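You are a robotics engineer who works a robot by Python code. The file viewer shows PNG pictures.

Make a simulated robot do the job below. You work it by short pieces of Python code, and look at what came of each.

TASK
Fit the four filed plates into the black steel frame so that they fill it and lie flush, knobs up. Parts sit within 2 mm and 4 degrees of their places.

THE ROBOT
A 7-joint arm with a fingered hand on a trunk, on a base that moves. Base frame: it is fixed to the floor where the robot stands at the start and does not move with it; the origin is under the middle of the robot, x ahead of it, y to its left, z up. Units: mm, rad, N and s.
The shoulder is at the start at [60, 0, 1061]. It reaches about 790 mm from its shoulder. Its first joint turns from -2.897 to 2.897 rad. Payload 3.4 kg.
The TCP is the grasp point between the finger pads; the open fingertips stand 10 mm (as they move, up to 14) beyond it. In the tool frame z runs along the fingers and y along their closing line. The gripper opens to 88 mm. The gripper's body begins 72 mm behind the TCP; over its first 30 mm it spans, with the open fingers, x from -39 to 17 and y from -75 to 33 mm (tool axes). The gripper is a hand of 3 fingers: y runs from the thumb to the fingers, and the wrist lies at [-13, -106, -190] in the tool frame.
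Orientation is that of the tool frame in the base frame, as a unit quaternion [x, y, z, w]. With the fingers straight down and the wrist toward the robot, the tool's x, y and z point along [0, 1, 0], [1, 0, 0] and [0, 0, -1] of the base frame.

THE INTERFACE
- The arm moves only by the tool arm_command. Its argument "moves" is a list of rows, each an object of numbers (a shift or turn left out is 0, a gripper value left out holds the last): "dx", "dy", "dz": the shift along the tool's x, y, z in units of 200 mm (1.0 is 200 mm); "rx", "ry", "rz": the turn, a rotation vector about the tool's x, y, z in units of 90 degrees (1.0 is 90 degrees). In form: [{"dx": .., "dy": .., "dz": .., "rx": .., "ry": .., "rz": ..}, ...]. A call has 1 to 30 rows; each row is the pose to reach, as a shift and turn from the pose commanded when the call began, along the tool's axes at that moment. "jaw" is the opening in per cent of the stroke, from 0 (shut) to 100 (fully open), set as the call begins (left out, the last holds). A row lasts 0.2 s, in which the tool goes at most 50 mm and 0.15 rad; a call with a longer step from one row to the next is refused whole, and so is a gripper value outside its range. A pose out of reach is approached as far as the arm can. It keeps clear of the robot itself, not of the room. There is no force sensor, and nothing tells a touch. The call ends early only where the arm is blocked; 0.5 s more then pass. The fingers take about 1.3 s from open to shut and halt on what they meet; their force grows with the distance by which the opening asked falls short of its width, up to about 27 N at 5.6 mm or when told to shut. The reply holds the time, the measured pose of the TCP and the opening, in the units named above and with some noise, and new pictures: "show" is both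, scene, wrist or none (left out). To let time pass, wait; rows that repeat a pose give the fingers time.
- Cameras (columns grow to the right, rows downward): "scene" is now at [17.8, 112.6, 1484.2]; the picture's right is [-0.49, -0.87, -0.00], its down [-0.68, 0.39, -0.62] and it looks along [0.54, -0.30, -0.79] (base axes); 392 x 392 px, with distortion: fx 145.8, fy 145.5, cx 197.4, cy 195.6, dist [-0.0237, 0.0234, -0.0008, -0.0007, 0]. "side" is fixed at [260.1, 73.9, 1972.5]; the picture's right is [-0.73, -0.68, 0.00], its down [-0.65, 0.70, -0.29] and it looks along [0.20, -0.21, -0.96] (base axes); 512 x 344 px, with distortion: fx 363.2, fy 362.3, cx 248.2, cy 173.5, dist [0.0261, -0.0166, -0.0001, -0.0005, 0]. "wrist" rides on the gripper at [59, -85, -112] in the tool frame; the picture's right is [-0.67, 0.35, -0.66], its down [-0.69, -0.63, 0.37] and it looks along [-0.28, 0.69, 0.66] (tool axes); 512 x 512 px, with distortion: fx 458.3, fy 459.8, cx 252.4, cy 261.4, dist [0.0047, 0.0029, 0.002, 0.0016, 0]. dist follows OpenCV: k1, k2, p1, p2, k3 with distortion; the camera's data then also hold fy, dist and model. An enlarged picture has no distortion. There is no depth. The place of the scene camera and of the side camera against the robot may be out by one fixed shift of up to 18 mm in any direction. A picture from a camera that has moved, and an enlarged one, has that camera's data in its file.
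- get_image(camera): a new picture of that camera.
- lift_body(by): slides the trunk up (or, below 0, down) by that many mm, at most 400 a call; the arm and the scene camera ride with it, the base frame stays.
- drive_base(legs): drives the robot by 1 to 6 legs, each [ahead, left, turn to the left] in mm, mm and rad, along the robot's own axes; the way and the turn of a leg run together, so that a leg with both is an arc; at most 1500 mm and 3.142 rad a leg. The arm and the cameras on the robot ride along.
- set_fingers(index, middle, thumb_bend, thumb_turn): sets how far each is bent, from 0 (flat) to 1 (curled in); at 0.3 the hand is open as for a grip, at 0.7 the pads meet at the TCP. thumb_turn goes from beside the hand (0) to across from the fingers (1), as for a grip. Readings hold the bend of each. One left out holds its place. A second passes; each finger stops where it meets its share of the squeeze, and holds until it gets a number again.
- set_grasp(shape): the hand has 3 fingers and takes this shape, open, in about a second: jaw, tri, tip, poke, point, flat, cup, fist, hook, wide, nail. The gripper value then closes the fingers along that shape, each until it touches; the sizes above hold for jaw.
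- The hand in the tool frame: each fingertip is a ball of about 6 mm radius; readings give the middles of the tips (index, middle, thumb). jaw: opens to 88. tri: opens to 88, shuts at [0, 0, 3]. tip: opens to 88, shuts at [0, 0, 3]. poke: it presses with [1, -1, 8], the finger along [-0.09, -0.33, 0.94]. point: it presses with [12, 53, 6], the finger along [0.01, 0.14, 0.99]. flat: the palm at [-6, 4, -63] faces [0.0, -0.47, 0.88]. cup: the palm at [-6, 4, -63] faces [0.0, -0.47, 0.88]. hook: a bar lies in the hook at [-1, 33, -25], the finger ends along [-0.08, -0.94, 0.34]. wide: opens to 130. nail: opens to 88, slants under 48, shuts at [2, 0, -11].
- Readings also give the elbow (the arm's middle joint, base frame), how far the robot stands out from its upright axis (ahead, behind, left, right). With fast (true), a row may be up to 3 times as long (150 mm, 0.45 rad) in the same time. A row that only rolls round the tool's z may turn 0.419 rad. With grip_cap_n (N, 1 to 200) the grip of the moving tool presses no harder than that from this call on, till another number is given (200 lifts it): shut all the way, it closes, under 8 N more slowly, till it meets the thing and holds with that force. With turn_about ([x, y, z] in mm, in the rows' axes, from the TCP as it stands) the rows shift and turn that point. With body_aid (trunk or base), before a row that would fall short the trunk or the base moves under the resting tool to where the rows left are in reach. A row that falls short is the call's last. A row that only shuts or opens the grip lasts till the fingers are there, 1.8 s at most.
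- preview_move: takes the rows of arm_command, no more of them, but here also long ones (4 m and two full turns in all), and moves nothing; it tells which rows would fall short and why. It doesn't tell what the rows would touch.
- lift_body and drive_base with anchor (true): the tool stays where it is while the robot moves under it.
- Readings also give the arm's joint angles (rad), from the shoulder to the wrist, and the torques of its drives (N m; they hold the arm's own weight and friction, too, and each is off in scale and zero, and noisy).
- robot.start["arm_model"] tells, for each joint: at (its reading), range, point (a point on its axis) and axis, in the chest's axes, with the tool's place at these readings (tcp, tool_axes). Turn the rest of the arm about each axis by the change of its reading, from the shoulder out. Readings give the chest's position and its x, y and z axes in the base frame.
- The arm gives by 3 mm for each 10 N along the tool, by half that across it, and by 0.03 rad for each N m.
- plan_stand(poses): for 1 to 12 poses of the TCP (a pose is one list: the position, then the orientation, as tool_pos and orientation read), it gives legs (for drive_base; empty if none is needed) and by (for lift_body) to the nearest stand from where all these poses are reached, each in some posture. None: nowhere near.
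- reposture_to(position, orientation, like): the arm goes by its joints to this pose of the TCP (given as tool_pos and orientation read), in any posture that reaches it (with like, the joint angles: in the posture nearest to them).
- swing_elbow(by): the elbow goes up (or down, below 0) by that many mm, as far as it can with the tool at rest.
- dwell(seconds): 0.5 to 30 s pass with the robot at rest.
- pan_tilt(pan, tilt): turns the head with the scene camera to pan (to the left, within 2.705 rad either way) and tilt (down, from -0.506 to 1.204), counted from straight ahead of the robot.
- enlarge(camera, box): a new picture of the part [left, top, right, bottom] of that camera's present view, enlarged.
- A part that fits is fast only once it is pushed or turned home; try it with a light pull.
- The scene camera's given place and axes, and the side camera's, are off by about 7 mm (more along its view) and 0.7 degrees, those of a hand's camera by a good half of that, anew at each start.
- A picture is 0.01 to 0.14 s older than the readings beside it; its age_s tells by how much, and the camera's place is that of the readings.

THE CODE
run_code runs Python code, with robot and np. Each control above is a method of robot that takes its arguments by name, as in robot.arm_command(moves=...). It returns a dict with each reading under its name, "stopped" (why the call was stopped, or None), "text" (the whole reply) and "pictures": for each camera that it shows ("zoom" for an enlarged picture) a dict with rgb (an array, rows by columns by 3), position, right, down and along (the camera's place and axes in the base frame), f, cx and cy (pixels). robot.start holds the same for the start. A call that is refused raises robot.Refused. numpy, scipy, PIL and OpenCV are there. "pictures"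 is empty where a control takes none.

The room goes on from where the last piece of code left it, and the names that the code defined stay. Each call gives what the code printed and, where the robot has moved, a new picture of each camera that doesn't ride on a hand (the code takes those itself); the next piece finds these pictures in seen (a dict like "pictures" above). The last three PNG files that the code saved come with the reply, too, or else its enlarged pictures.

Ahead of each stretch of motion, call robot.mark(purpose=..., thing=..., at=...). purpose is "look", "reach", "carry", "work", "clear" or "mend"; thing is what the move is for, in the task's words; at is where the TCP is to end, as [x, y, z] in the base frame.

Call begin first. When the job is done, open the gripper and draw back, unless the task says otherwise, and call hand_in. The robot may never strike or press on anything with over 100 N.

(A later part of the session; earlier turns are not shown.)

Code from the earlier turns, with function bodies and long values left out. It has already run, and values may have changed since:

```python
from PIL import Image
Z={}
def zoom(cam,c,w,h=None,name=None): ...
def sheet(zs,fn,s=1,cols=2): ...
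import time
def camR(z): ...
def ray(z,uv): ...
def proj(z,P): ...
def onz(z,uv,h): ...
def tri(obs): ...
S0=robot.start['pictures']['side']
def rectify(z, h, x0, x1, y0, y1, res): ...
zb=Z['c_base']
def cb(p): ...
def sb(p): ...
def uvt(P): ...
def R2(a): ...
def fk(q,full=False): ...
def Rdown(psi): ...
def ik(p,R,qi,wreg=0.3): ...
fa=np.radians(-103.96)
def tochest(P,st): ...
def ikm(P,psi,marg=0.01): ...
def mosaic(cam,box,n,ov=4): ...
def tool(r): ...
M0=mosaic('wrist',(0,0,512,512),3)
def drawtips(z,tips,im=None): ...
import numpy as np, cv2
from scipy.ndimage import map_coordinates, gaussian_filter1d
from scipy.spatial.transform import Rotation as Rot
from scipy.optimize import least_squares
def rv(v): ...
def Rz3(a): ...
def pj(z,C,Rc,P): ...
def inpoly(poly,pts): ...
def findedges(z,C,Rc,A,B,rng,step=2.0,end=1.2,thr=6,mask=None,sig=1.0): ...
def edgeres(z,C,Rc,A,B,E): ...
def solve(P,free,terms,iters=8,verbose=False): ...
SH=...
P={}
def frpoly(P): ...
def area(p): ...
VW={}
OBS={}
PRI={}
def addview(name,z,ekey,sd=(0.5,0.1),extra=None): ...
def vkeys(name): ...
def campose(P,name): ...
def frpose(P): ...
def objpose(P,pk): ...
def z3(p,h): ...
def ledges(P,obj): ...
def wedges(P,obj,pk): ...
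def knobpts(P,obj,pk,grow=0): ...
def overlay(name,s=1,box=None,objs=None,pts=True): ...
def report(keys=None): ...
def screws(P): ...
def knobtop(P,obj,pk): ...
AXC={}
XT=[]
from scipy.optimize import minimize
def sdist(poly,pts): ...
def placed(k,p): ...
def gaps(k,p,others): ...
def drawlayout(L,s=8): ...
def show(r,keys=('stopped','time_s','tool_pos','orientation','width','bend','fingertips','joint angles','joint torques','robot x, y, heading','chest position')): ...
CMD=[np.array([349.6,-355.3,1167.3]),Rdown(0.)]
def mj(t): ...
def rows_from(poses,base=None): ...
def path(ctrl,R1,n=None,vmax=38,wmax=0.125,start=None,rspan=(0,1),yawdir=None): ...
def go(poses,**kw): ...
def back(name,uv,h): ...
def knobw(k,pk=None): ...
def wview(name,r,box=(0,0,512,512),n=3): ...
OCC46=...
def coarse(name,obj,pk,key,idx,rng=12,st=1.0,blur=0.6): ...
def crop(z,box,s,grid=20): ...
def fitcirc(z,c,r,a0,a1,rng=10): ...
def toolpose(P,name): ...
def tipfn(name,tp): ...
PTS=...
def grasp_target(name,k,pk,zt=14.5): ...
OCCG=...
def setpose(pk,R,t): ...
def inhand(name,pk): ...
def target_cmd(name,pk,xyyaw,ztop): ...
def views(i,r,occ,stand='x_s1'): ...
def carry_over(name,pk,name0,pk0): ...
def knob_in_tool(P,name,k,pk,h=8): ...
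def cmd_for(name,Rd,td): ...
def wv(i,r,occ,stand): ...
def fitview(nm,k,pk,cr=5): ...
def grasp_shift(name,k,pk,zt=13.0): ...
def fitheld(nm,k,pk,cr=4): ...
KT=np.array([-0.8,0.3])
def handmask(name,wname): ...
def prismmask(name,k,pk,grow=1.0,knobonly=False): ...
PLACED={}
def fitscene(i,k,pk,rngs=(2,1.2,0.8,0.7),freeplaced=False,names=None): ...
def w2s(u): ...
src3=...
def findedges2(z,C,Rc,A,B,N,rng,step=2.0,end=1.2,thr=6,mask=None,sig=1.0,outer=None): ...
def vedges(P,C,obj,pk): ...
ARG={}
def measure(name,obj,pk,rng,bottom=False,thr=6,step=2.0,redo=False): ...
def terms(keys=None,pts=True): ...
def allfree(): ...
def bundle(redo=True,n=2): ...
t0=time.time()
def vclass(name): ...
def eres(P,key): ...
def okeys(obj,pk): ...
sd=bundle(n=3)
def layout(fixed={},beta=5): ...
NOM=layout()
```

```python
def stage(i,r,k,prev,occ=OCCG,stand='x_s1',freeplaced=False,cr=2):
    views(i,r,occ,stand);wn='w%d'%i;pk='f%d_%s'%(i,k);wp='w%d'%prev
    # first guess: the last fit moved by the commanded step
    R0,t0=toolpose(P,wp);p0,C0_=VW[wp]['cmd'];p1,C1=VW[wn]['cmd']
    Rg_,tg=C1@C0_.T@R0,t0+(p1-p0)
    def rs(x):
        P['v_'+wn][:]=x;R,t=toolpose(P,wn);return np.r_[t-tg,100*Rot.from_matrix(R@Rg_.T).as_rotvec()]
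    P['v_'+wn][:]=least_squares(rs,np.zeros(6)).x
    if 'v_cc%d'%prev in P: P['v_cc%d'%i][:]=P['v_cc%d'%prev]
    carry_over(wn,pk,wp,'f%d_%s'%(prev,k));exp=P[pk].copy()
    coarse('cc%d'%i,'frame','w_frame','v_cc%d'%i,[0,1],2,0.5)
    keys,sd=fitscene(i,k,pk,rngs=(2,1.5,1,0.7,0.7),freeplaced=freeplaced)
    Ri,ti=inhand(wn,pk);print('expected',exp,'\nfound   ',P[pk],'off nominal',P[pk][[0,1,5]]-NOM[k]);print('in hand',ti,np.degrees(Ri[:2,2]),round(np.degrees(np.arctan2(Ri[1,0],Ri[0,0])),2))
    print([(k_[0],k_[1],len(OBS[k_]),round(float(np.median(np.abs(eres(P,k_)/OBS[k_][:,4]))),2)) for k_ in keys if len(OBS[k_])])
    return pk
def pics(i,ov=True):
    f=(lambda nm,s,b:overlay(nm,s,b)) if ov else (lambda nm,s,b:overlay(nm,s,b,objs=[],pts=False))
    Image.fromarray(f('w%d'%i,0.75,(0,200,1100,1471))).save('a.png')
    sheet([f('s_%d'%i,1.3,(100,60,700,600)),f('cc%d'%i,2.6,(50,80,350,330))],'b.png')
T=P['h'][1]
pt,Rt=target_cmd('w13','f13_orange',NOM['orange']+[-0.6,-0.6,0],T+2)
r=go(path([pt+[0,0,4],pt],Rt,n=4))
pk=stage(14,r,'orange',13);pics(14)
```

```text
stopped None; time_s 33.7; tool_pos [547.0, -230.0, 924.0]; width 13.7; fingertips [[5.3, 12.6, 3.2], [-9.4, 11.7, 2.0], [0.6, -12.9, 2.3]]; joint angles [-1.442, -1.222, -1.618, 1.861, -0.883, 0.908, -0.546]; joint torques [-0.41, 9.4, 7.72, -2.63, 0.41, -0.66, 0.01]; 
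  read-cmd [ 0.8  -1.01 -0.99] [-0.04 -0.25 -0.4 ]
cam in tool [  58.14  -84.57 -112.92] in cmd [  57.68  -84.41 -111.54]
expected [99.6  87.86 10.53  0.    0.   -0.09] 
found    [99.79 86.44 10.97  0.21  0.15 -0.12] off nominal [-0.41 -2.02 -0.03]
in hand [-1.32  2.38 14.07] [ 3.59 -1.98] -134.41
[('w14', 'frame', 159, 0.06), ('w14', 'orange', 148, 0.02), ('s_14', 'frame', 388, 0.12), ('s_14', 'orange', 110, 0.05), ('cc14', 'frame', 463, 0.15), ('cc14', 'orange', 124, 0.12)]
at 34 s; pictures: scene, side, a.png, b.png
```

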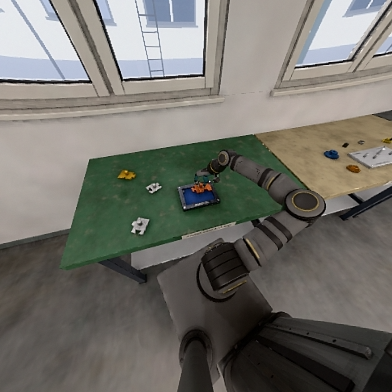

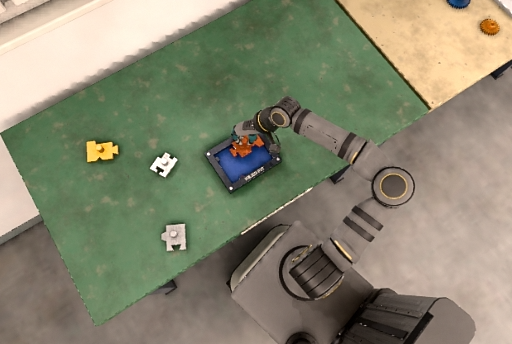

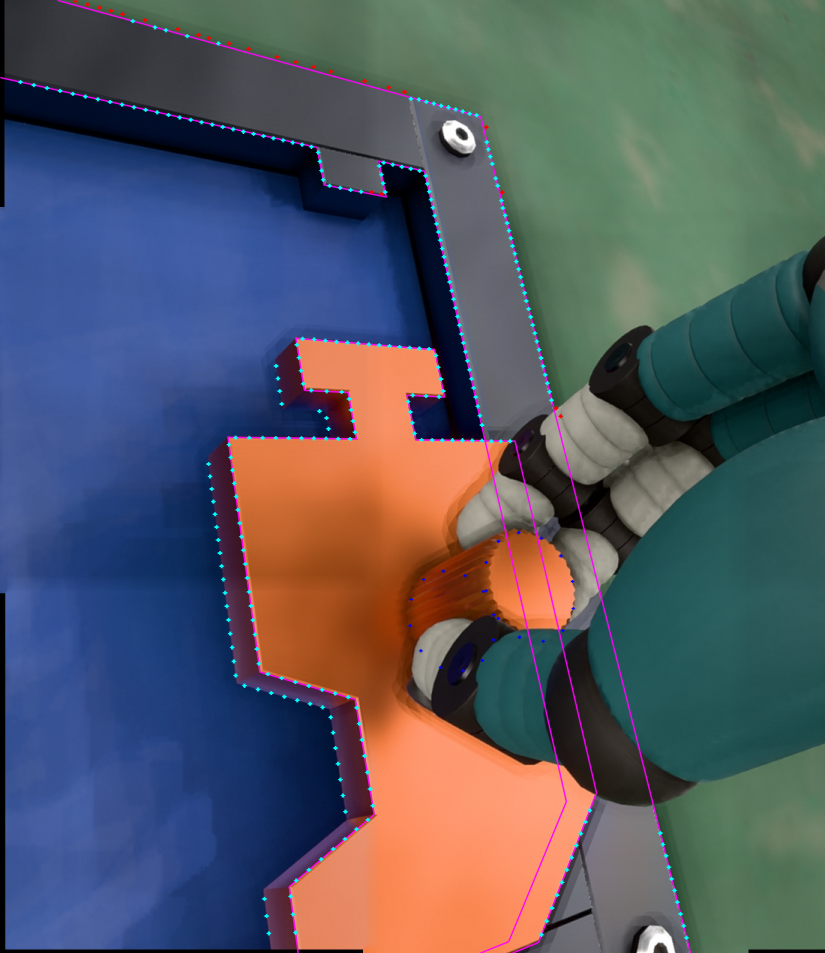

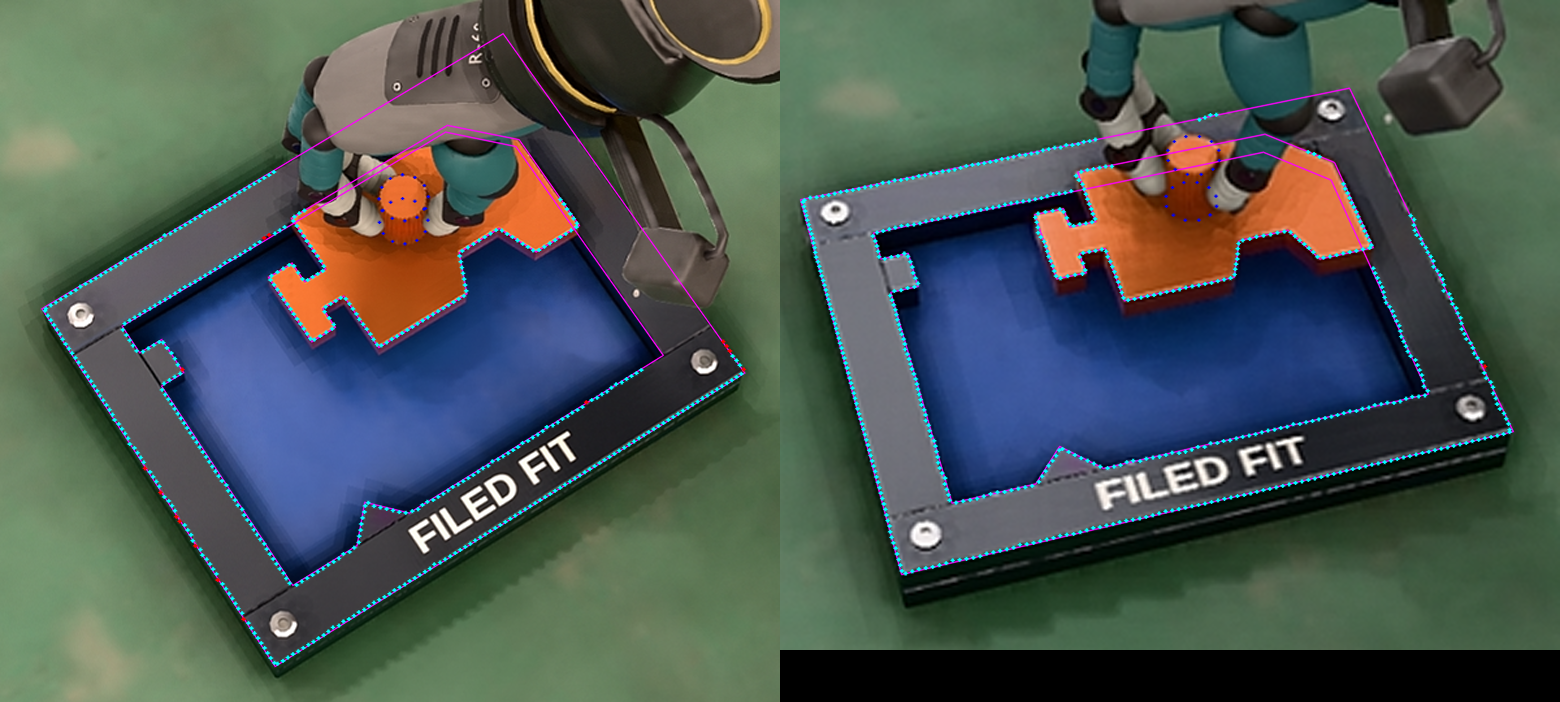

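```python
exec(src3[src3.index('ARG={}')+6:src3.index('def eres')].replace("outer=np.where(cb_>0,cb_*1.45+0.15,0)","outer=np.where((cb_>0)&(face>-0.35),cb_*1.45+0.15,0)"))
p1,R1=target_cmd('w14','f14_orange',NOM['orange']+[-0.8,-1.4,0],0.5)
p2,R2_=target_cmd('w14','f14_orange',NOM['orange']+[0.9,0.9,0],-0.2)
ps=path([p1],R1,n=4);ps+=path([p2],R2_,n=3,start=ps[-1])
robot.mark(purpose='carry',thing='orange plate',at=[float(x) for x in p2])
r=go(ps)
pk=stage(15,r,'orange',14);pics(15)
```

```text
stopped None; time_s 35.6; tool_pos [549.8, -230.8, 915.1]; width 13.7; fingertips [[5.3, 12.6, 3.2], [-9.4, 11.7, 2.0], [2.4, -12.1, 2.1]]; joint angles [-1.471, -1.197, -1.667, 1.84, -0.852, 0.885, -0.576]; joint torques [0.26, 10.16, 7.4, -3.65, 0.02, -1.17, -0.08]; 
  read-cmd [1.03 0.15 1.27] [-0.02  0.07 -0.16]
cam in tool [  58.07  -86.24 -111.72] in cmd [  57.94  -85.06 -113.17]
expected [101.1   89.36  -0.2    0.    -0.    -0.09] 
found    [100.27  88.57   0.41  -0.27   0.01  -0.11] off nominal [ 0.08  0.11 -0.02]
in hand [-0.4   2.3  14.02] [ 3.54 -2.19] -134.3
[('w15', 'frame', 179, 0.05), ('w15', 'orange', 151, 0.02), ('s_15', 'frame', 389, 0.11), ('s_15', 'orange', 108, 0.06), ('cc15', 'frame', 457, 0.14), ('cc15', 'orange', 124, 0.12)]
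at 36 s; pictures: scene, side, a.png, b.png
```

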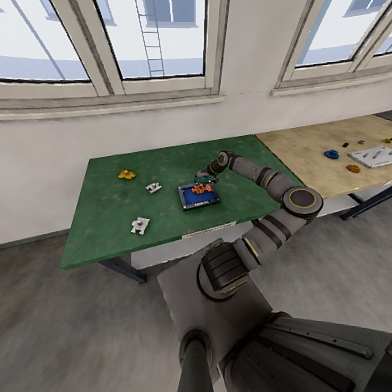

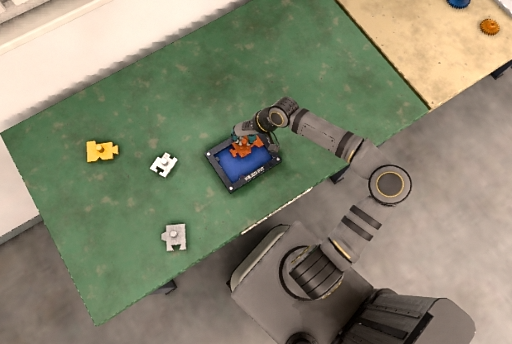

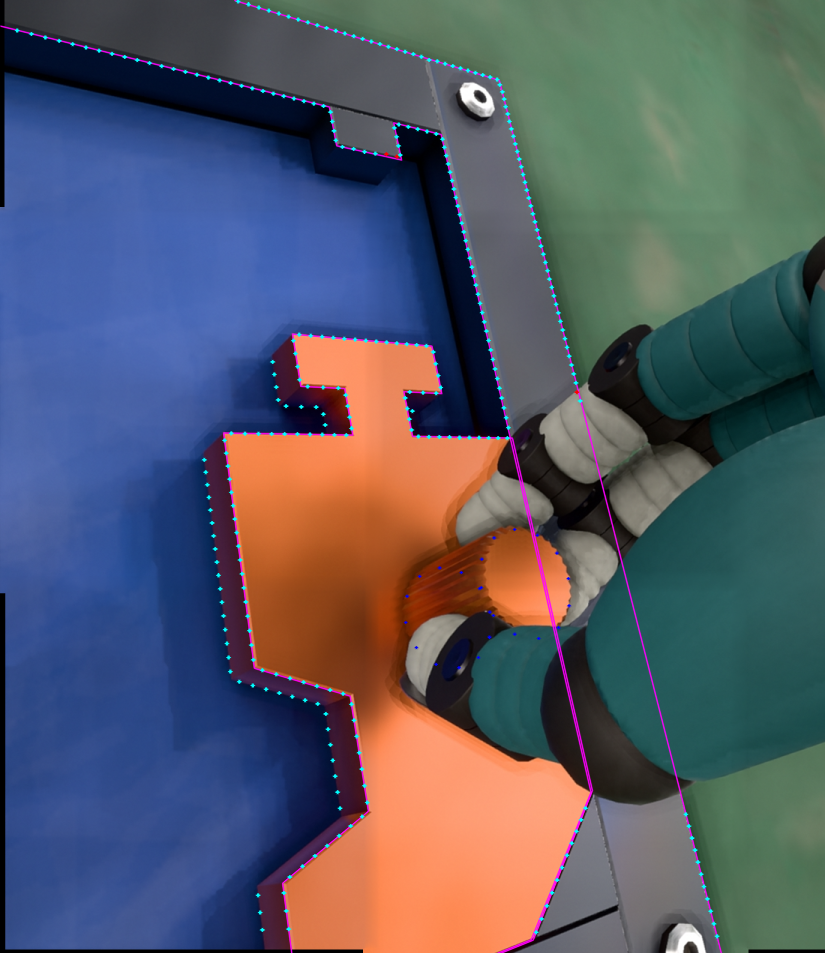

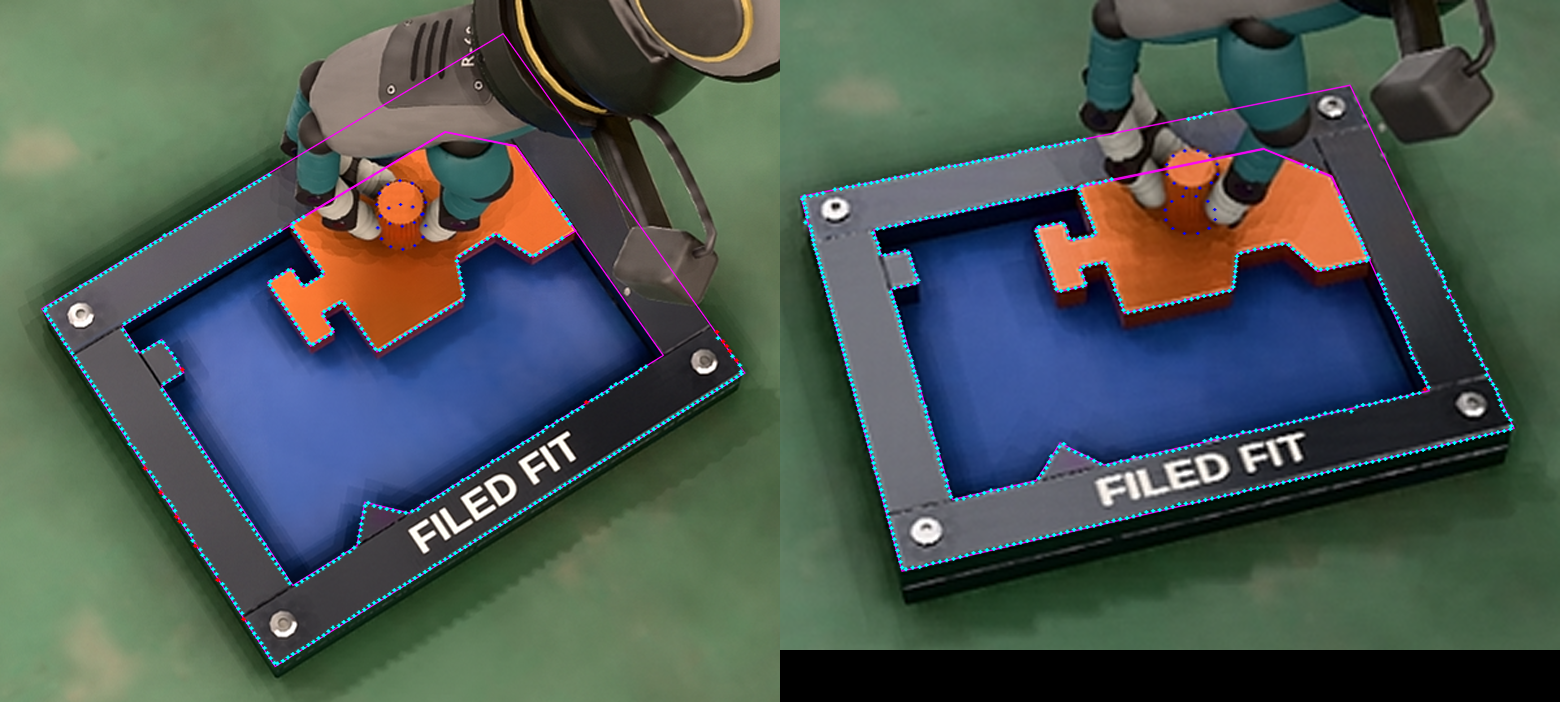

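```python
def backraw(z,ekey,uv,h):
    e=P[ekey];Rn=camR(z);C=z['position']+Rn.T@e[:3];Rc=rv(np.radians(e[3:]))@Rn
    d=ray(z,uv)@Rn.T@Rc;return C+d*((h-C[2])/d[:,2])[:,None]
print('edge',uvt(backraw(S0,'e_side',[(96,325),(432,109)],882)))
print('feet',uvt(backraw(zb,'e_scene',[cb((921,314)),cb((943,309)),cb((1247,218))],0)).ravel())
for h in (150,200,250): print(h,'shelf',uvt(backraw(zb,'e_scene',[cb((922,267)),cb((1255,176))],h)).ravel())
for k in SH: print(k,knobw(k),P['w_'+k][2])
Rf,tf=frpose(P)
for st in [(190,150,-0.08),(195,190,-0.1),(205,230,-0.15)]:
    print('stand',st,'uv',uvt([st[:2]]),'corner u',[(uvt([np.array(st[:2])+R2(st[2])@c])[0,0]).round() for c in ((245,-249),(173,-88))])
    for k,psis in (('yellow',(-15,0,15)),('white',(-90,-75,-60)),('grey',(45,70,90,110))):
        rot=(P['w_frame'][2]-P['w_'+k][2]+180)%360-180
        for psi in psis:
            o=[]
            for Pw,ps_ in ((knobw(k)+[0,0,50],psi),(tf+Rf@np.r_[NOM[k][:2],14],psi+rot)):
                g=np.r_[R2(st[2]).T@(Pw[:2]-st[:2]),Pw[2]-1061];q,e=ikm(g,np.radians(ps_)-st[2]);o+=[q,round(e,1)]
            print('  ',k,psi,*o)
```

```text
edge [[ 369.09  533.12]
 [ 367.33 -669.01]]
feet [ 413.9   505.98  409.9   442.39  415.8  -566.59]
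150 shelf [ 494.1   457.21  492.35 -590.15]
200 shelf [ 475.13  444.24  473.44 -563.82]
250 shelf [ 456.15  431.28  454.53 -537.49]
yellow [861.94  85.37 890.46] -128.07711907204742
white [686.79 -19.64 890.46] 102.48807247828076
grey [507.46 113.07 890.46] -41.503106586601376
orange [ 414.   -593.93  890.46] 158.42252033443685
stand (190, 150, -0.08) uv [[147.57 191.89]] corner u [np.float64(431.0), np.float64(333.0)]
   yellow -15 [-2.49 -1.28 -1.73  1.19 -1.69  1.05  0.82] 0.0 [-0.98 -1.46 -1.5   1.98 -1.15  1.01 -0.5 ] 0.0
   yellow 0 [-2.44 -1.34 -1.65  1.17 -1.6   0.99  0.45] 0.0 [-1.05 -1.46 -1.51  1.85 -0.98  1.13 -0.83] 0.0
   yellow 15 [-2.44 -1.42 -1.56  1.07 -1.47  1.01  0.04] 0.0 [-1.15 -1.46 -1.53  1.72 -0.88  1.28 -1.11] 0.0
   white -90 [-2.18 -1.   -1.81  1.69 -1.57  1.63  2.12] 0.0 [-1.52 -1.46 -1.57  1.32 -0.82  1.54 -1.48] 0.0
   white -75 [-2.06 -0.98 -1.76  1.81 -1.64  1.49  1.94] 0.0 [-1.64 -1.46 -1.58  1.18 -0.82  1.72 -1.71] 0.0
   white -60 [-1.93 -1.   -1.68  1.92 -1.72  1.35  1.73] 0.0 [-1.76 -1.46 -1.6   1.04 -0.86  1.88 -1.94] 0.0
   grey 45 [-1.16 -1.46 -1.28  2.56 -1.07  1.01 -0.31] 1.2 [-0.93 -1.46 -1.51  1.92 -1.4   0.95 -0.07] 0.0
   grey 70 [-1.31 -1.46 -1.34  2.39 -0.87  1.17 -0.8 ] 0.0 [-1.03 -1.46 -1.53  1.7  -1.04  1.08 -0.72] 0.0
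   grey 90 [-1.46 -1.46 -1.37  2.25 -0.78  1.34 -1.11] 0.0 [-1.16 -1.46 -1.55  1.49 -0.88  1.29 -1.12] 0.0
   grey 110 [-1.61 -1.45 -1.39  2.14 -0.74  1.52 -1.36] 0.0 [-1.31 -1.46 -1.57  1.28 -0.82  1.53 -1.46] 0.0
stand (195, 190, -0.1) uv [[142.65 231.9 ]] corner u [np.float64(421.0), np.float64(327.0)]
   yellow -15 [-2.43 -1.29 -1.71  1.19 -1.68  1.03  0.73] 0.0 [-1.04 -1.46 -1.52  1.83 -1.09  1.05 -0.62] 0.0
   yellow 0 [-2.39 -1.36 -1.63  1.15 -1.57  0.99  0.36] 0.0 [-1.13 -1.46 -1.53  1.68 -0.94  1.18 -0.94] 0.0
   yellow 15 [-2.4  -1.44 -1.53  1.04 -1.44  1.02 -0.06] 0.0 [-1.23 -1.46 -1.55  1.53 -0.86  1.35 -1.22] 0.0
   white -90 [-2.11 -1.01 -1.81  1.67 -1.6   1.59  2.04] 0.0 [-1.62 -1.46 -1.59  1.1  -0.81  1.63 -1.6 ] 0.0
   white -75 [-1.99 -0.99 -1.75  1.8  -1.67  1.44  1.86] 0.0 [-1.76 -1.46 -1.61  0.92 -0.83  1.82 -1.85] 0.0
   white -60 [-1.86 -1.02 -1.68  1.89 -1.74  1.3   1.64] 0.0 [-1.9  -1.46 -1.64  0.74 -0.9   1.98 -2.11] 0.0
   grey 45 [-1.08 -1.46 -1.3   2.49 -1.    1.05 -0.49] 0.0 [-1.01 -1.46 -1.53  1.75 -1.32  0.96 -0.21] 0.0
   grey 70 [-1.25 -1.46 -1.36  2.32 -0.83  1.24 -0.94] 0.0 [-1.13 -1.46 -1.55  1.5  -0.99  1.14 -0.84] 0.0
   grey 90 [-1.4  -1.46 -1.38  2.19 -0.76  1.42 -1.22] 0.0 [-1.27 -1.46 -1.57  1.26 -0.85  1.37 -1.24] 0.0
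   grey 110 [-1.55 -1.4  -1.43  2.08 -0.7   1.57 -1.5 ] 0.0 [-1.45 -1.46 -1.6   0.99 -0.81  1.63 -1.59] 0.0
stand (205, 230, -0.15) uv [[142.57 273.13]] corner u [np.float64(411.0), np.float64(323.0)]
   yellow -15 [-2.39 -1.3  -1.69  1.2  -1.66  1.02  0.66] 0.0 [-1.13 -1.46 -1.53  1.67 -1.03  1.09 -0.75] 0.0
   yellow 0 [-2.36 -1.38 -1.6   1.15 -1.54  0.99  0.27] 0.0 [-1.23 -1.46 -1.55  1.51 -0.91  1.25 -1.06] 0.0
   yellow 15 [-2.39 -1.45 -1.51  1.02 -1.41  1.04 -0.15] 0.0 [-1.34 -1.46 -1.57  1.34 -0.84  1.43 -1.33] 0.0
   white -90 [-2.07 -1.01 -1.81  1.67 -1.63  1.55  1.97] 0.0 [-1.77 -1.46 -1.63  0.83 -0.81  1.74 -1.73] 0.0
   white -75 [-1.95 -1.01 -1.75  1.79 -1.7   1.4   1.78] 0.0 [-1.97 -1.46 -1.69  0.54 -0.84  1.94 -2.04] 0.0
   white -60 [-1.83 -1.05 -1.68  1.87 -1.76  1.26  1.55] 0.0 [-2.18 -1.32 -2.56  0.39 -0.17  2.   -2.45] 6.3
   grey 45 [-1.05 -1.46 -1.33  2.42 -0.94  1.11 -0.66] 0.0 [-1.12 -1.46 -1.54  1.57 -1.25  0.98 -0.35] 0.0
   grey 70 [-1.23 -1.46 -1.37  2.25 -0.8   1.31 -1.06] 0.0 [-1.26 -1.46 -1.57  1.29 -0.94  1.2  -0.96] 0.0
   grey 90 [-1.38 -1.46 -1.39  2.13 -0.75  1.5  -1.33] 0.0 [-1.43 -1.46 -1.6   1.   -0.82  1.46 -1.37] 0.0
   grey 110 [-1.52 -1.34 -1.46  2.03 -0.67  1.61 -1.64] 0.0 [-1.7  -1.46 -1.68  0.57 -0.79  1.77 -1.77] 0.0
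at 36 s; pictures: none, as the robot has not moved
```

```python
DRV=np.array([79.,232.,0.])
Rg=Rdown(np.radians(-8));kw_=knobw('yellow');hov=kw_+[0,0,62]-Rg[:,:2]@KT
pt,Rt=cmd_for('w15',Rg,hov-DRV)
ps=[(CMD[0].copy(),CMD[1].copy())]*2+path([CMD[0]+[0,0,60],CMD[0]+[0,0,75],pt+[0,0,15],pt],Rt,rspan=(0.2,1),n=12);print([np.round(p-CMD[0]).tolist() for p,_ in ps[:6]])
print(robot.preview_move(moves=rows_from(ps))['text'])
robot.mark(purpose='clear',thing='orange plate',at=[float(x) for x in pt])
r=go(ps,jaw=42)
addview('s_16',mosaic('side',(200,114,288,198),2),'e_side',(0.001,0.002));addview('cc16',zoom('scene',(199,195),62),'e_scene',(0.7,0.1),'x_s1')
robot.mark(purpose='reach',thing='yellow plate',at=[float(x) for x in hov])
r0=r;r=robot.drive_base(legs=[[79,232,0]]);show(r);print(r['stands out'])
CMD[0]=CMD[0]+DRV;print(np.array(r['tool_pos'])-CMD[0])
P['x_s2']=np.zeros(6);PRI['x_s2']=(np.zeros(6),np.array([3,3,.3,.03,.03,.2]))
nm=wv(17,r,OCC46,'x_s2')
Image.fromarray(overlay(nm,0.7,(0,400,1000,1471),objs=[('yellow','w_yellow')])).save('a.png')
sheet([overlay('s_16',1.3,(100,60,700,600),objs=[]),overlay('cc16',2.6,(50,80,350,330),objs=[])],'b.png')
```

```text
[[0.0, 0.0, 0.0], [0.0, 0.0, 0.0], [0.0, 0.0, 5.0], [1.0, 0.0, 21.0], [12.0, 4.0, 44.0], [40.0, 15.0, 55.0]]
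every row is in reach
fingertips at the last pose, as now bent (base frame): [[796.0, -142.0, 949.0], [793.0, -157.0, 950.0], [772.0, -143.0, 950.0]]
stopped None; time_s 40.1; tool_pos [783.3, -145.0, 951.6]; width 35.5; fingertips [[4.6, 24.1, 3.3], [-9.0, 24.0, 3.8], [0.2, -25.5, 3.5]]; joint angles [-2.501, -1.054, -2.154, 1.065, -1.11, 0.787, 0.469]; joint torques [0.08, 14.02, 4.2, -3.59, -0.19, -0.49, 0.05]; 
  read-cmd [1.51 1.54 0.29] [ 0.04 -0.19  0.11]
stopped None; time_s 41.9; tool_pos [864.0, 83.1, 951.5]; orientation [0.755, 0.656, 0.003, 0.0]; width 35.5; bend [0.54, 0.53, 0.55, 1.0]; fingertips [[4.6, 24.1, 3.3], [-9.0, 24.0, 3.8], [0.2, -25.5, 3.5]]; joint angles [-2.498, -1.054, -2.152, 1.068, -1.11, 0.785, 0.469]; joint torques [-0.53, 14.04, 4.17, -3.54, -0.19, -0.53, 0.03]; robot x, y, heading [176.3, 170.0, 0.003]; chest position [181.1, 168.9, 1060.2]; 
[735.0, 247.0, 259.0, 260.0]
[ 3.21 -2.36  0.19]
cam in tool [  58.26  -85.57 -112.17] in cmd [  56.23  -82.19 -112.33]
at 42 s; pictures: scene, side, a.png, b.png
```

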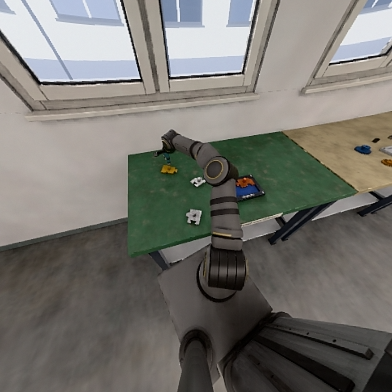

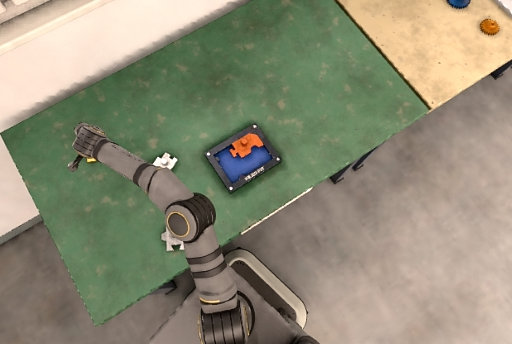

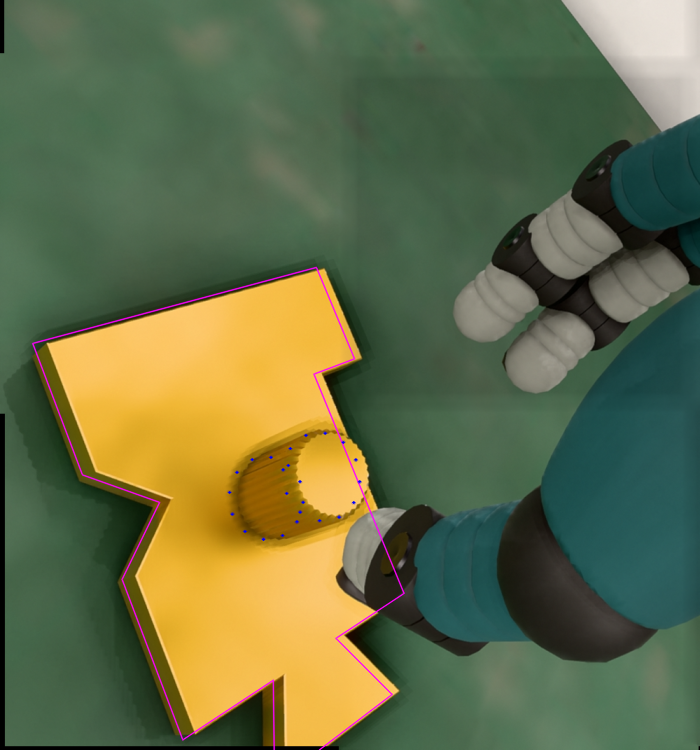

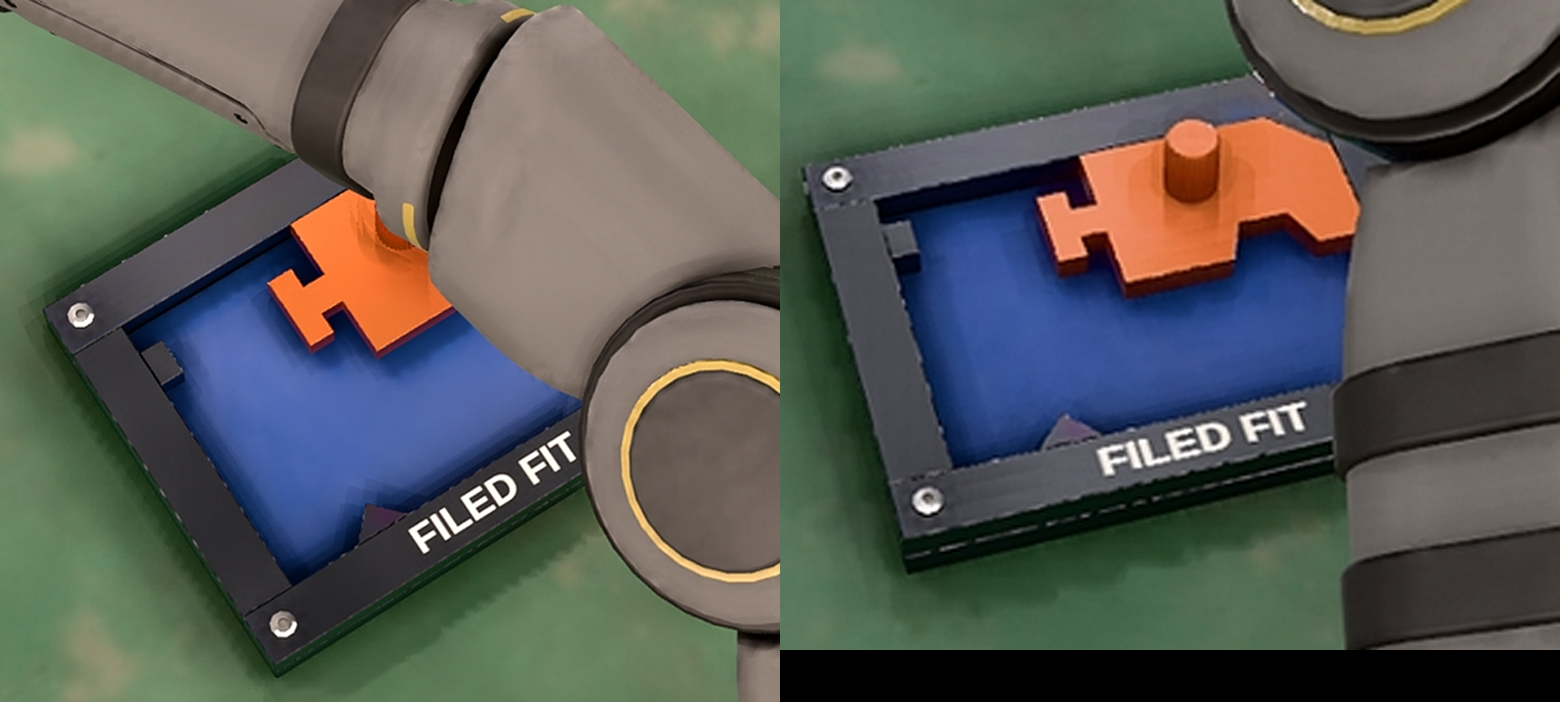

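```python
fitview('w17','yellow','w_yellow',4)
addview('s_17',mosaic('side',(200,114,288,198),2),'e_side',(0.001,0.002))
addview('cc17y',zoom('scene',(180,178),64),'e_scene',(0.7,0.1),'x_s2');VW['cc17y']['mask']=handmask('cc17y','w17')
print(coarse('cc17y','yellow','w_yellow','x_s2',[0,1],5))
P['v_w17'][:2]-=P['x_s2'][:2]
for rng in (2,1):
    measure('cc17y','yellow','w_yellow',rng);measure('cc17y','white','w_white',rng)
    solve(P,['x_s2','v_cc17y','v_w17'],terms([('cc17y','yellow','w_yellow'),('cc17y','white','w_white'),('w17','yellow','w_yellow')],False))
def setplaced(k,pk0):
    pk='p_'+k;P[pk]=P[pk0].copy();P[pk][2:5]=[0.25,0,0];PRI[pk]=(P[pk].copy(),np.array([3,3,.15,.02,.02,3]));PLACED[k]=pk
setplaced('orange','f15_orange')
VW['s_17']['mask']=None;measure('s_17','orange','p_orange',1)
VW['s_17']['mask']=prismmask('s_17','orange','p_orange',1.8);measure('s_17','frame','w_frame',1,thr=3)
sd=bundle()
for k in ('e_wrist','x_s2','v_w17','h','fr','w_frame','p_orange','f15_orange','bias'): print(k,P[k].ravel(),sd[k])
NOM=layout()
for k in SH: print(k,NOM[k],np.sort(gaps(k,NOM[k],NOM))[:16])
print(knob_in_tool(P,'w17','yellow','w_yellow',0))
Image.fromarray(overlay('w17',1.3,(20,750,620,1471))).save('a.png')
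sheet([overlay('s_17',1.3,(100,60,700,600)),overlay('cc17y',2)],'b.png')
```

```text
coarse [-1.  2.]
[-1.9   1.48  0.96  0.13 -0.01  0.11]
('w17', 'yellow', 'w_yellow') 173 median mm 0.028
knob in tool [ 0.51 -0.62 61.58]
[-1.  1.]
e_wrist [ 2.74 -2.09 -1.32  0.05 -0.12  0.3 ] [0.23 0.27 0.44 0.08 0.06 0.08]
x_s2 [-0.95  0.16  0.06  0.01 -0.01  0.04] [1.12 1.41 0.29 0.03 0.03 0.08]
v_w17 [-0.22  0.31  0.36  0.03  0.02  0.04] [0.8  0.87 0.56 0.11 0.09 0.09]
h [881.87   8.52  18.48] [0.63 0.03 0.08]
fr [149.99 109.59  17.68  17.87  25.53  46.51  35.97  11.38  83.87  98.1    8.87  19.79  20.3 ] [0.28 0.2  0.15 0.17 0.17 0.18 0.13 0.13 0.16 0.19 0.04 0.04 0.04]
w_frame [ 489.56 -110.35 -104.13] [0.62 0.63 0.11]
p_orange [100.27  88.64   0.15  -0.     0.01  -0.08] [0.18 0.16 0.15 0.02 0.02 0.06]
f15_orange [100.24  88.59   0.44  -0.36   0.03  -0.08] [0.17 0.16 0.08 0.1  0.07 0.05]
bias [-0.32 -0.04 -0.19  0.02 -0.18  0.  ] [0.01 0.01 0.02 0.02 0.02 0.4 ]
yellow [43.31 32.71 -0.04] [-0.2  -0.14 -0.09 -0.02  0.11  0.14  0.15  0.16  0.16  0.17  0.17  0.18  0.18  0.18  0.19  0.24]
white [29.96 85.01 -0.09] [-0.26 -0.15 -0.03 -0.02  0.03  0.05  0.11  0.14  0.15  0.16  0.17  0.25  0.28  0.3   0.31  0.31]
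grey [120.54  30.2   -0.01] [0.09 0.09 0.13 0.16 0.34 0.38 0.38 0.39 0.41 0.41 0.42 0.42 0.43 0.44 0.45 0.45]
orange [100.21  88.48  -0.07] [-0.08  0.    0.06  0.14  0.18  0.18  0.19  0.22  0.3   0.31  0.32  0.32  0.34  0.34  0.34  0.34]
[ 0.64 -0.7  61.32]
at 42 s; pictures: a.png, b.png
```

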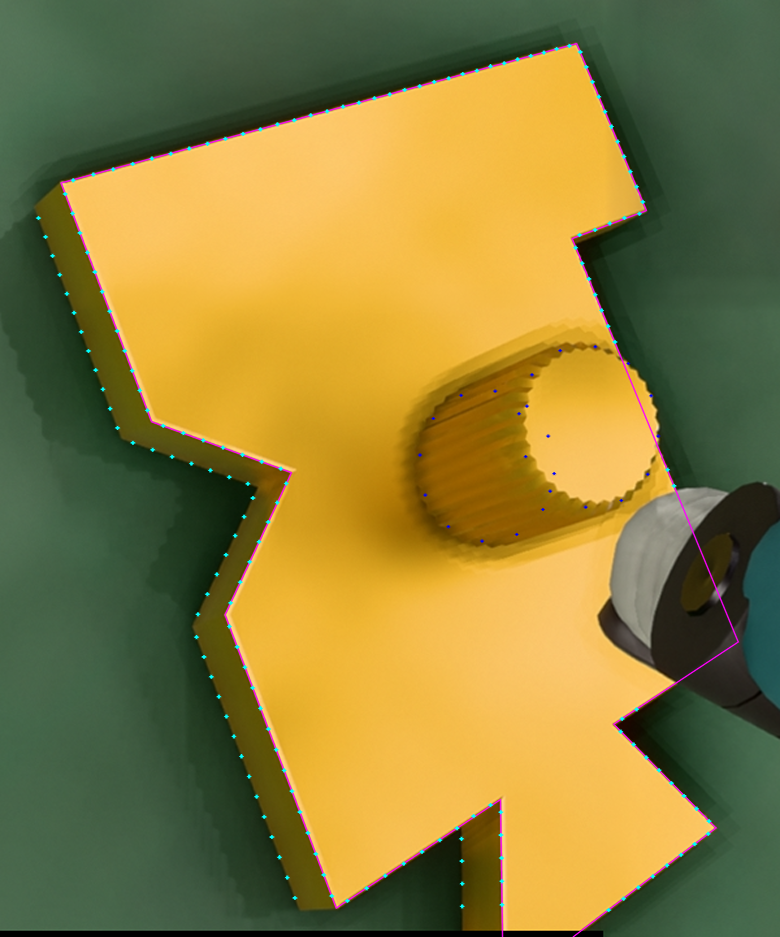

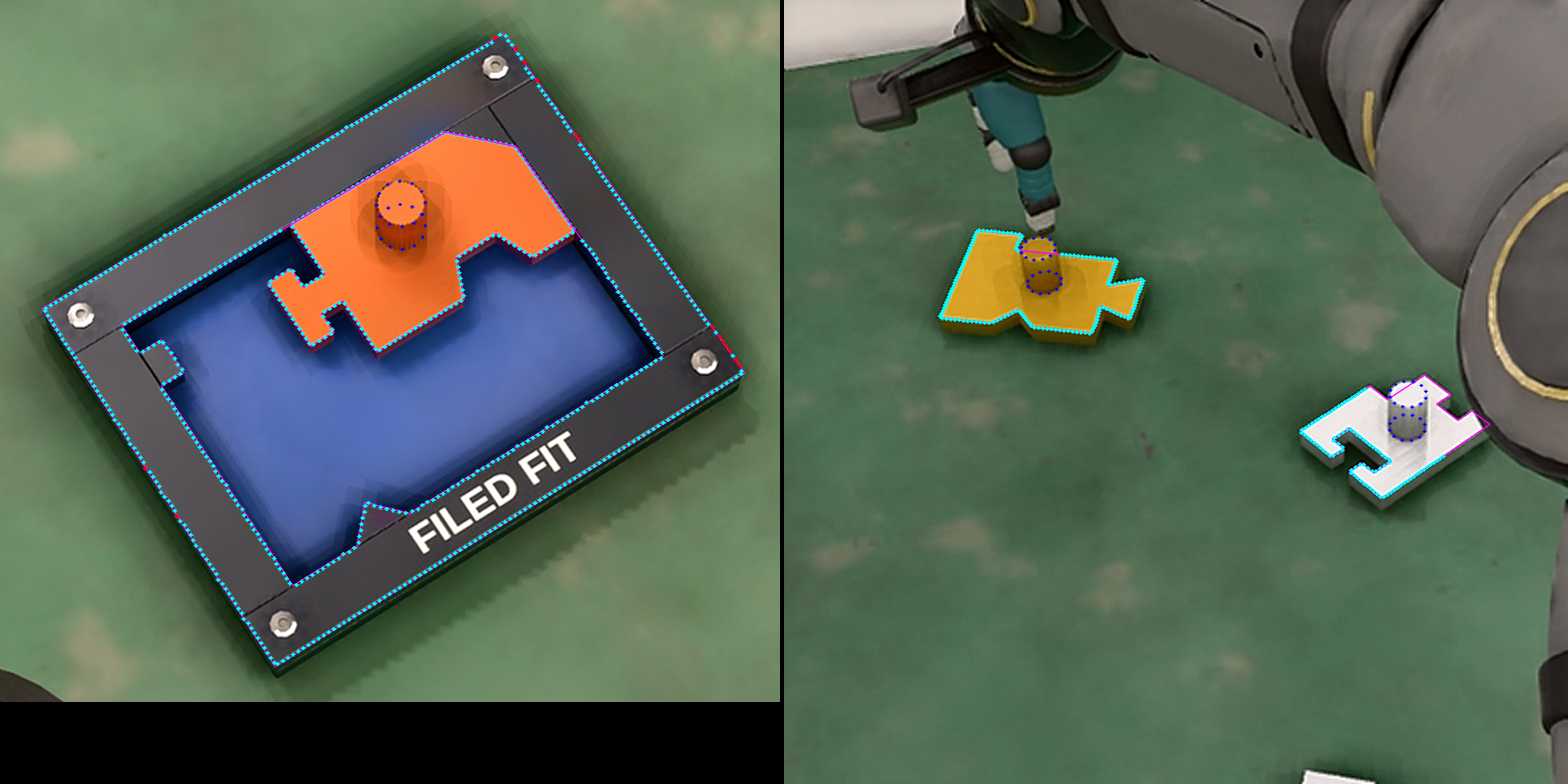

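```python
d=grasp_shift('w17','yellow','w_yellow',13.0);tgt=CMD[0]+CMD[1]@d;print(d)
robot.mark(purpose='reach',thing='yellow plate',at=[float(x) for x in tgt])
r=go(path([tgt+[0,0,d[2]/2],tgt],CMD[1],n=5))
nm=wv(18,r,OCC46,'x_s2');fitview(nm,'yellow','w_yellow',3)
Image.fromarray(overlay(nm,0.8,(0,500,1000,1471))).save('a.png')
```

```text
[ 1.48 -0.95 48.32]
stopped None; time_s 43.4; tool_pos [863.0, 85.2, 903.2]; width 35.5; fingertips [[4.6, 24.1, 3.3], [-9.0, 24.0, 3.8], [0.2, -25.5, 3.5]]; joint angles [-2.489, -1.129, -2.166, 1.117, -1.223, 0.71, 0.553]; joint torques [-0.2, 13.27, 4.17, -3.76, -0.17, -0.53, 0.03]; 
  read-cmd [ 2.91 -1.87  0.21] [ 0.12 -0.28 -0.05]
cam in tool [  57.5   -85.61 -113.08] in cmd [  55.81  -82.94 -113.05]
coarse [0. 0.]
[ 0.37  0.16 -0.1   0.08  0.02 -0.01]
('w18', 'yellow', 'w_yellow') 150 median mm 0.009
knob in tool [-0.28  0.5  13.29]
at 43 s; pictures: scene, side, a.png
```

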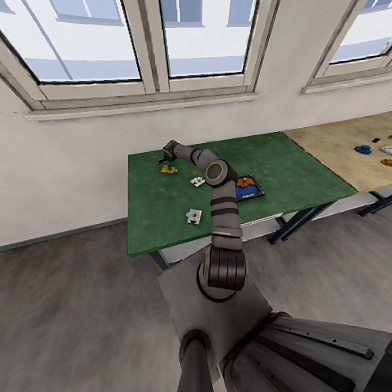

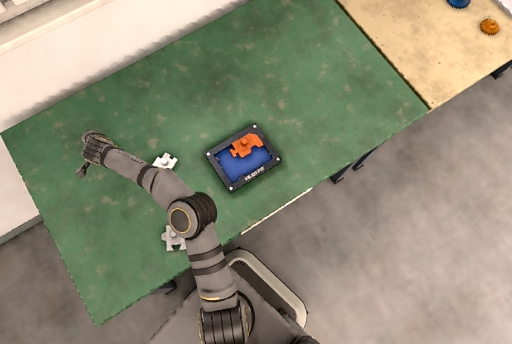

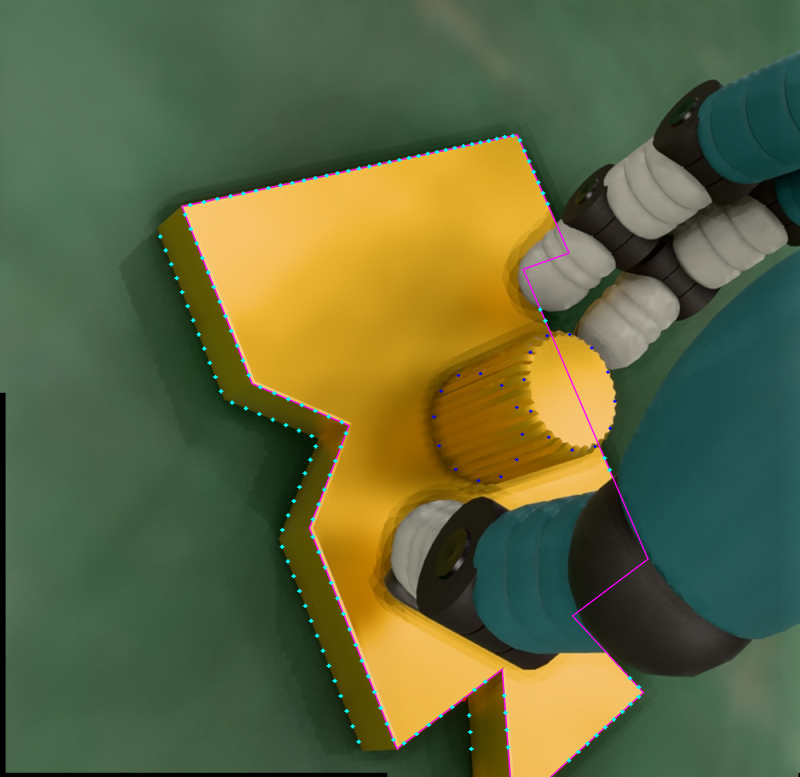

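```python
def close_lift(i,k,wprev,dx=0.0,stand='x_s2',lift=20):
    tgt=CMD[0]+CMD[1]@np.array([dx,0,0])
    r=go([(tgt,CMD[1])]*3,jaw=12.5,grip_cap_n=12)
    nm=wv(i,r,OCCG,stand);P['v_'+nm][:]=P['v_'+wprev];pk='f%d_%s'%(i,k)
    setpose(pk,*objpose(P,'w_'+k));fitheld(nm,k,pk);kt=knob_in_tool(P,nm,k,pk,0);print('knob',kt)
    Image.fromarray(overlay(nm,0.7,(0,500,1000,1471))).save('a.png')
    tp=np.array(r['fingertips'])
    if abs(kt[0]+0.8)<2.2 and tp[0,1]-tp[2,1]>21:
        robot.mark(purpose='carry',thing=k+' plate',at=[float(x) for x in frpose(P)[1]+frpose(P)[0]@np.r_[NOM[k][:2],14]])
        r=go(path([CMD[0]+[0,0,lift]],CMD[1],n=4))
        n2=wv(i+1,r,OCCG,stand);P['v_'+n2][:]=P['v_'+wprev];p2='f%d_%s'%(i+1,k);carry_over(n2,p2,nm,pk);fitheld(n2,k,p2);print('knob',knob_in_tool(P,n2,k,p2,0))
        Image.fromarray(overlay(n2,0.7,(0,500,1000,1471))).save('b.png')
    return r
r=close_lift(19,'yellow','w18',0.6)
```

```text
stopped None; time_s 45.0; tool_pos [863.0, 85.7, 902.1]; width 14.2; fingertips [[5.2, 9.7, 2.9], [-11.0, 10.6, 2.2], [0.0, -12.9, 2.3]]; joint angles [-2.492, -1.129, -2.166, 1.114, -1.225, 0.71, 0.555]; joint torques [0.06, 14.34, 4.45, -4.37, -0.28, -0.61, -0.04]; 
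  read-cmd [ 2.83 -1.97 -0.89] [ 0.12 -0.28 -0.05]
cam in tool [  57.39  -84.99 -113.88] in cmd [  55.58  -82.39 -112.75]
f19_yellow [-278.92  314.69  -10.54   -0.08    0.02  -23.93] in hand [-1.54  1.1  13.37] [0.27 0.28] -150.0
('w19', 'yellow', 'f19_yellow') 157 median mm 0.009
knob [-1.96  0.39 13.36]
stopped None; time_s 46.5; tool_pos [862.5, 84.3, 924.6]; width 12.3; fingertips [[5.2, 9.7, 2.9], [-9.2, 10.6, 3.1], [0.0, -12.9, 2.3]]; joint angles [-2.484, -1.103, -2.138, 1.105, -1.201, 0.75, 0.531]; joint torques [-0.13, 16.21, 5.78, -4.74, -0.2, -0.87, 0.06]; 
  read-cmd [ 2.33 -3.37  1.61] [ 0.13 -0.12 -0.05]
cam in tool [  60.47  -85.44 -111.54] in cmd [  57.24  -82.82 -113.15]
f20_yellow [-279.64  314.2     8.66   -0.81   -2.8   -21.3 ] in hand [-2.59  1.01 14.56] [2.98 1.31] -152.51
('w20', 'yellow', 'f20_yellow') 157 median mm 0.012
knob [-3.03  0.32 14.53]
at 46 s; pictures: scene, side, a.png, b.png
```

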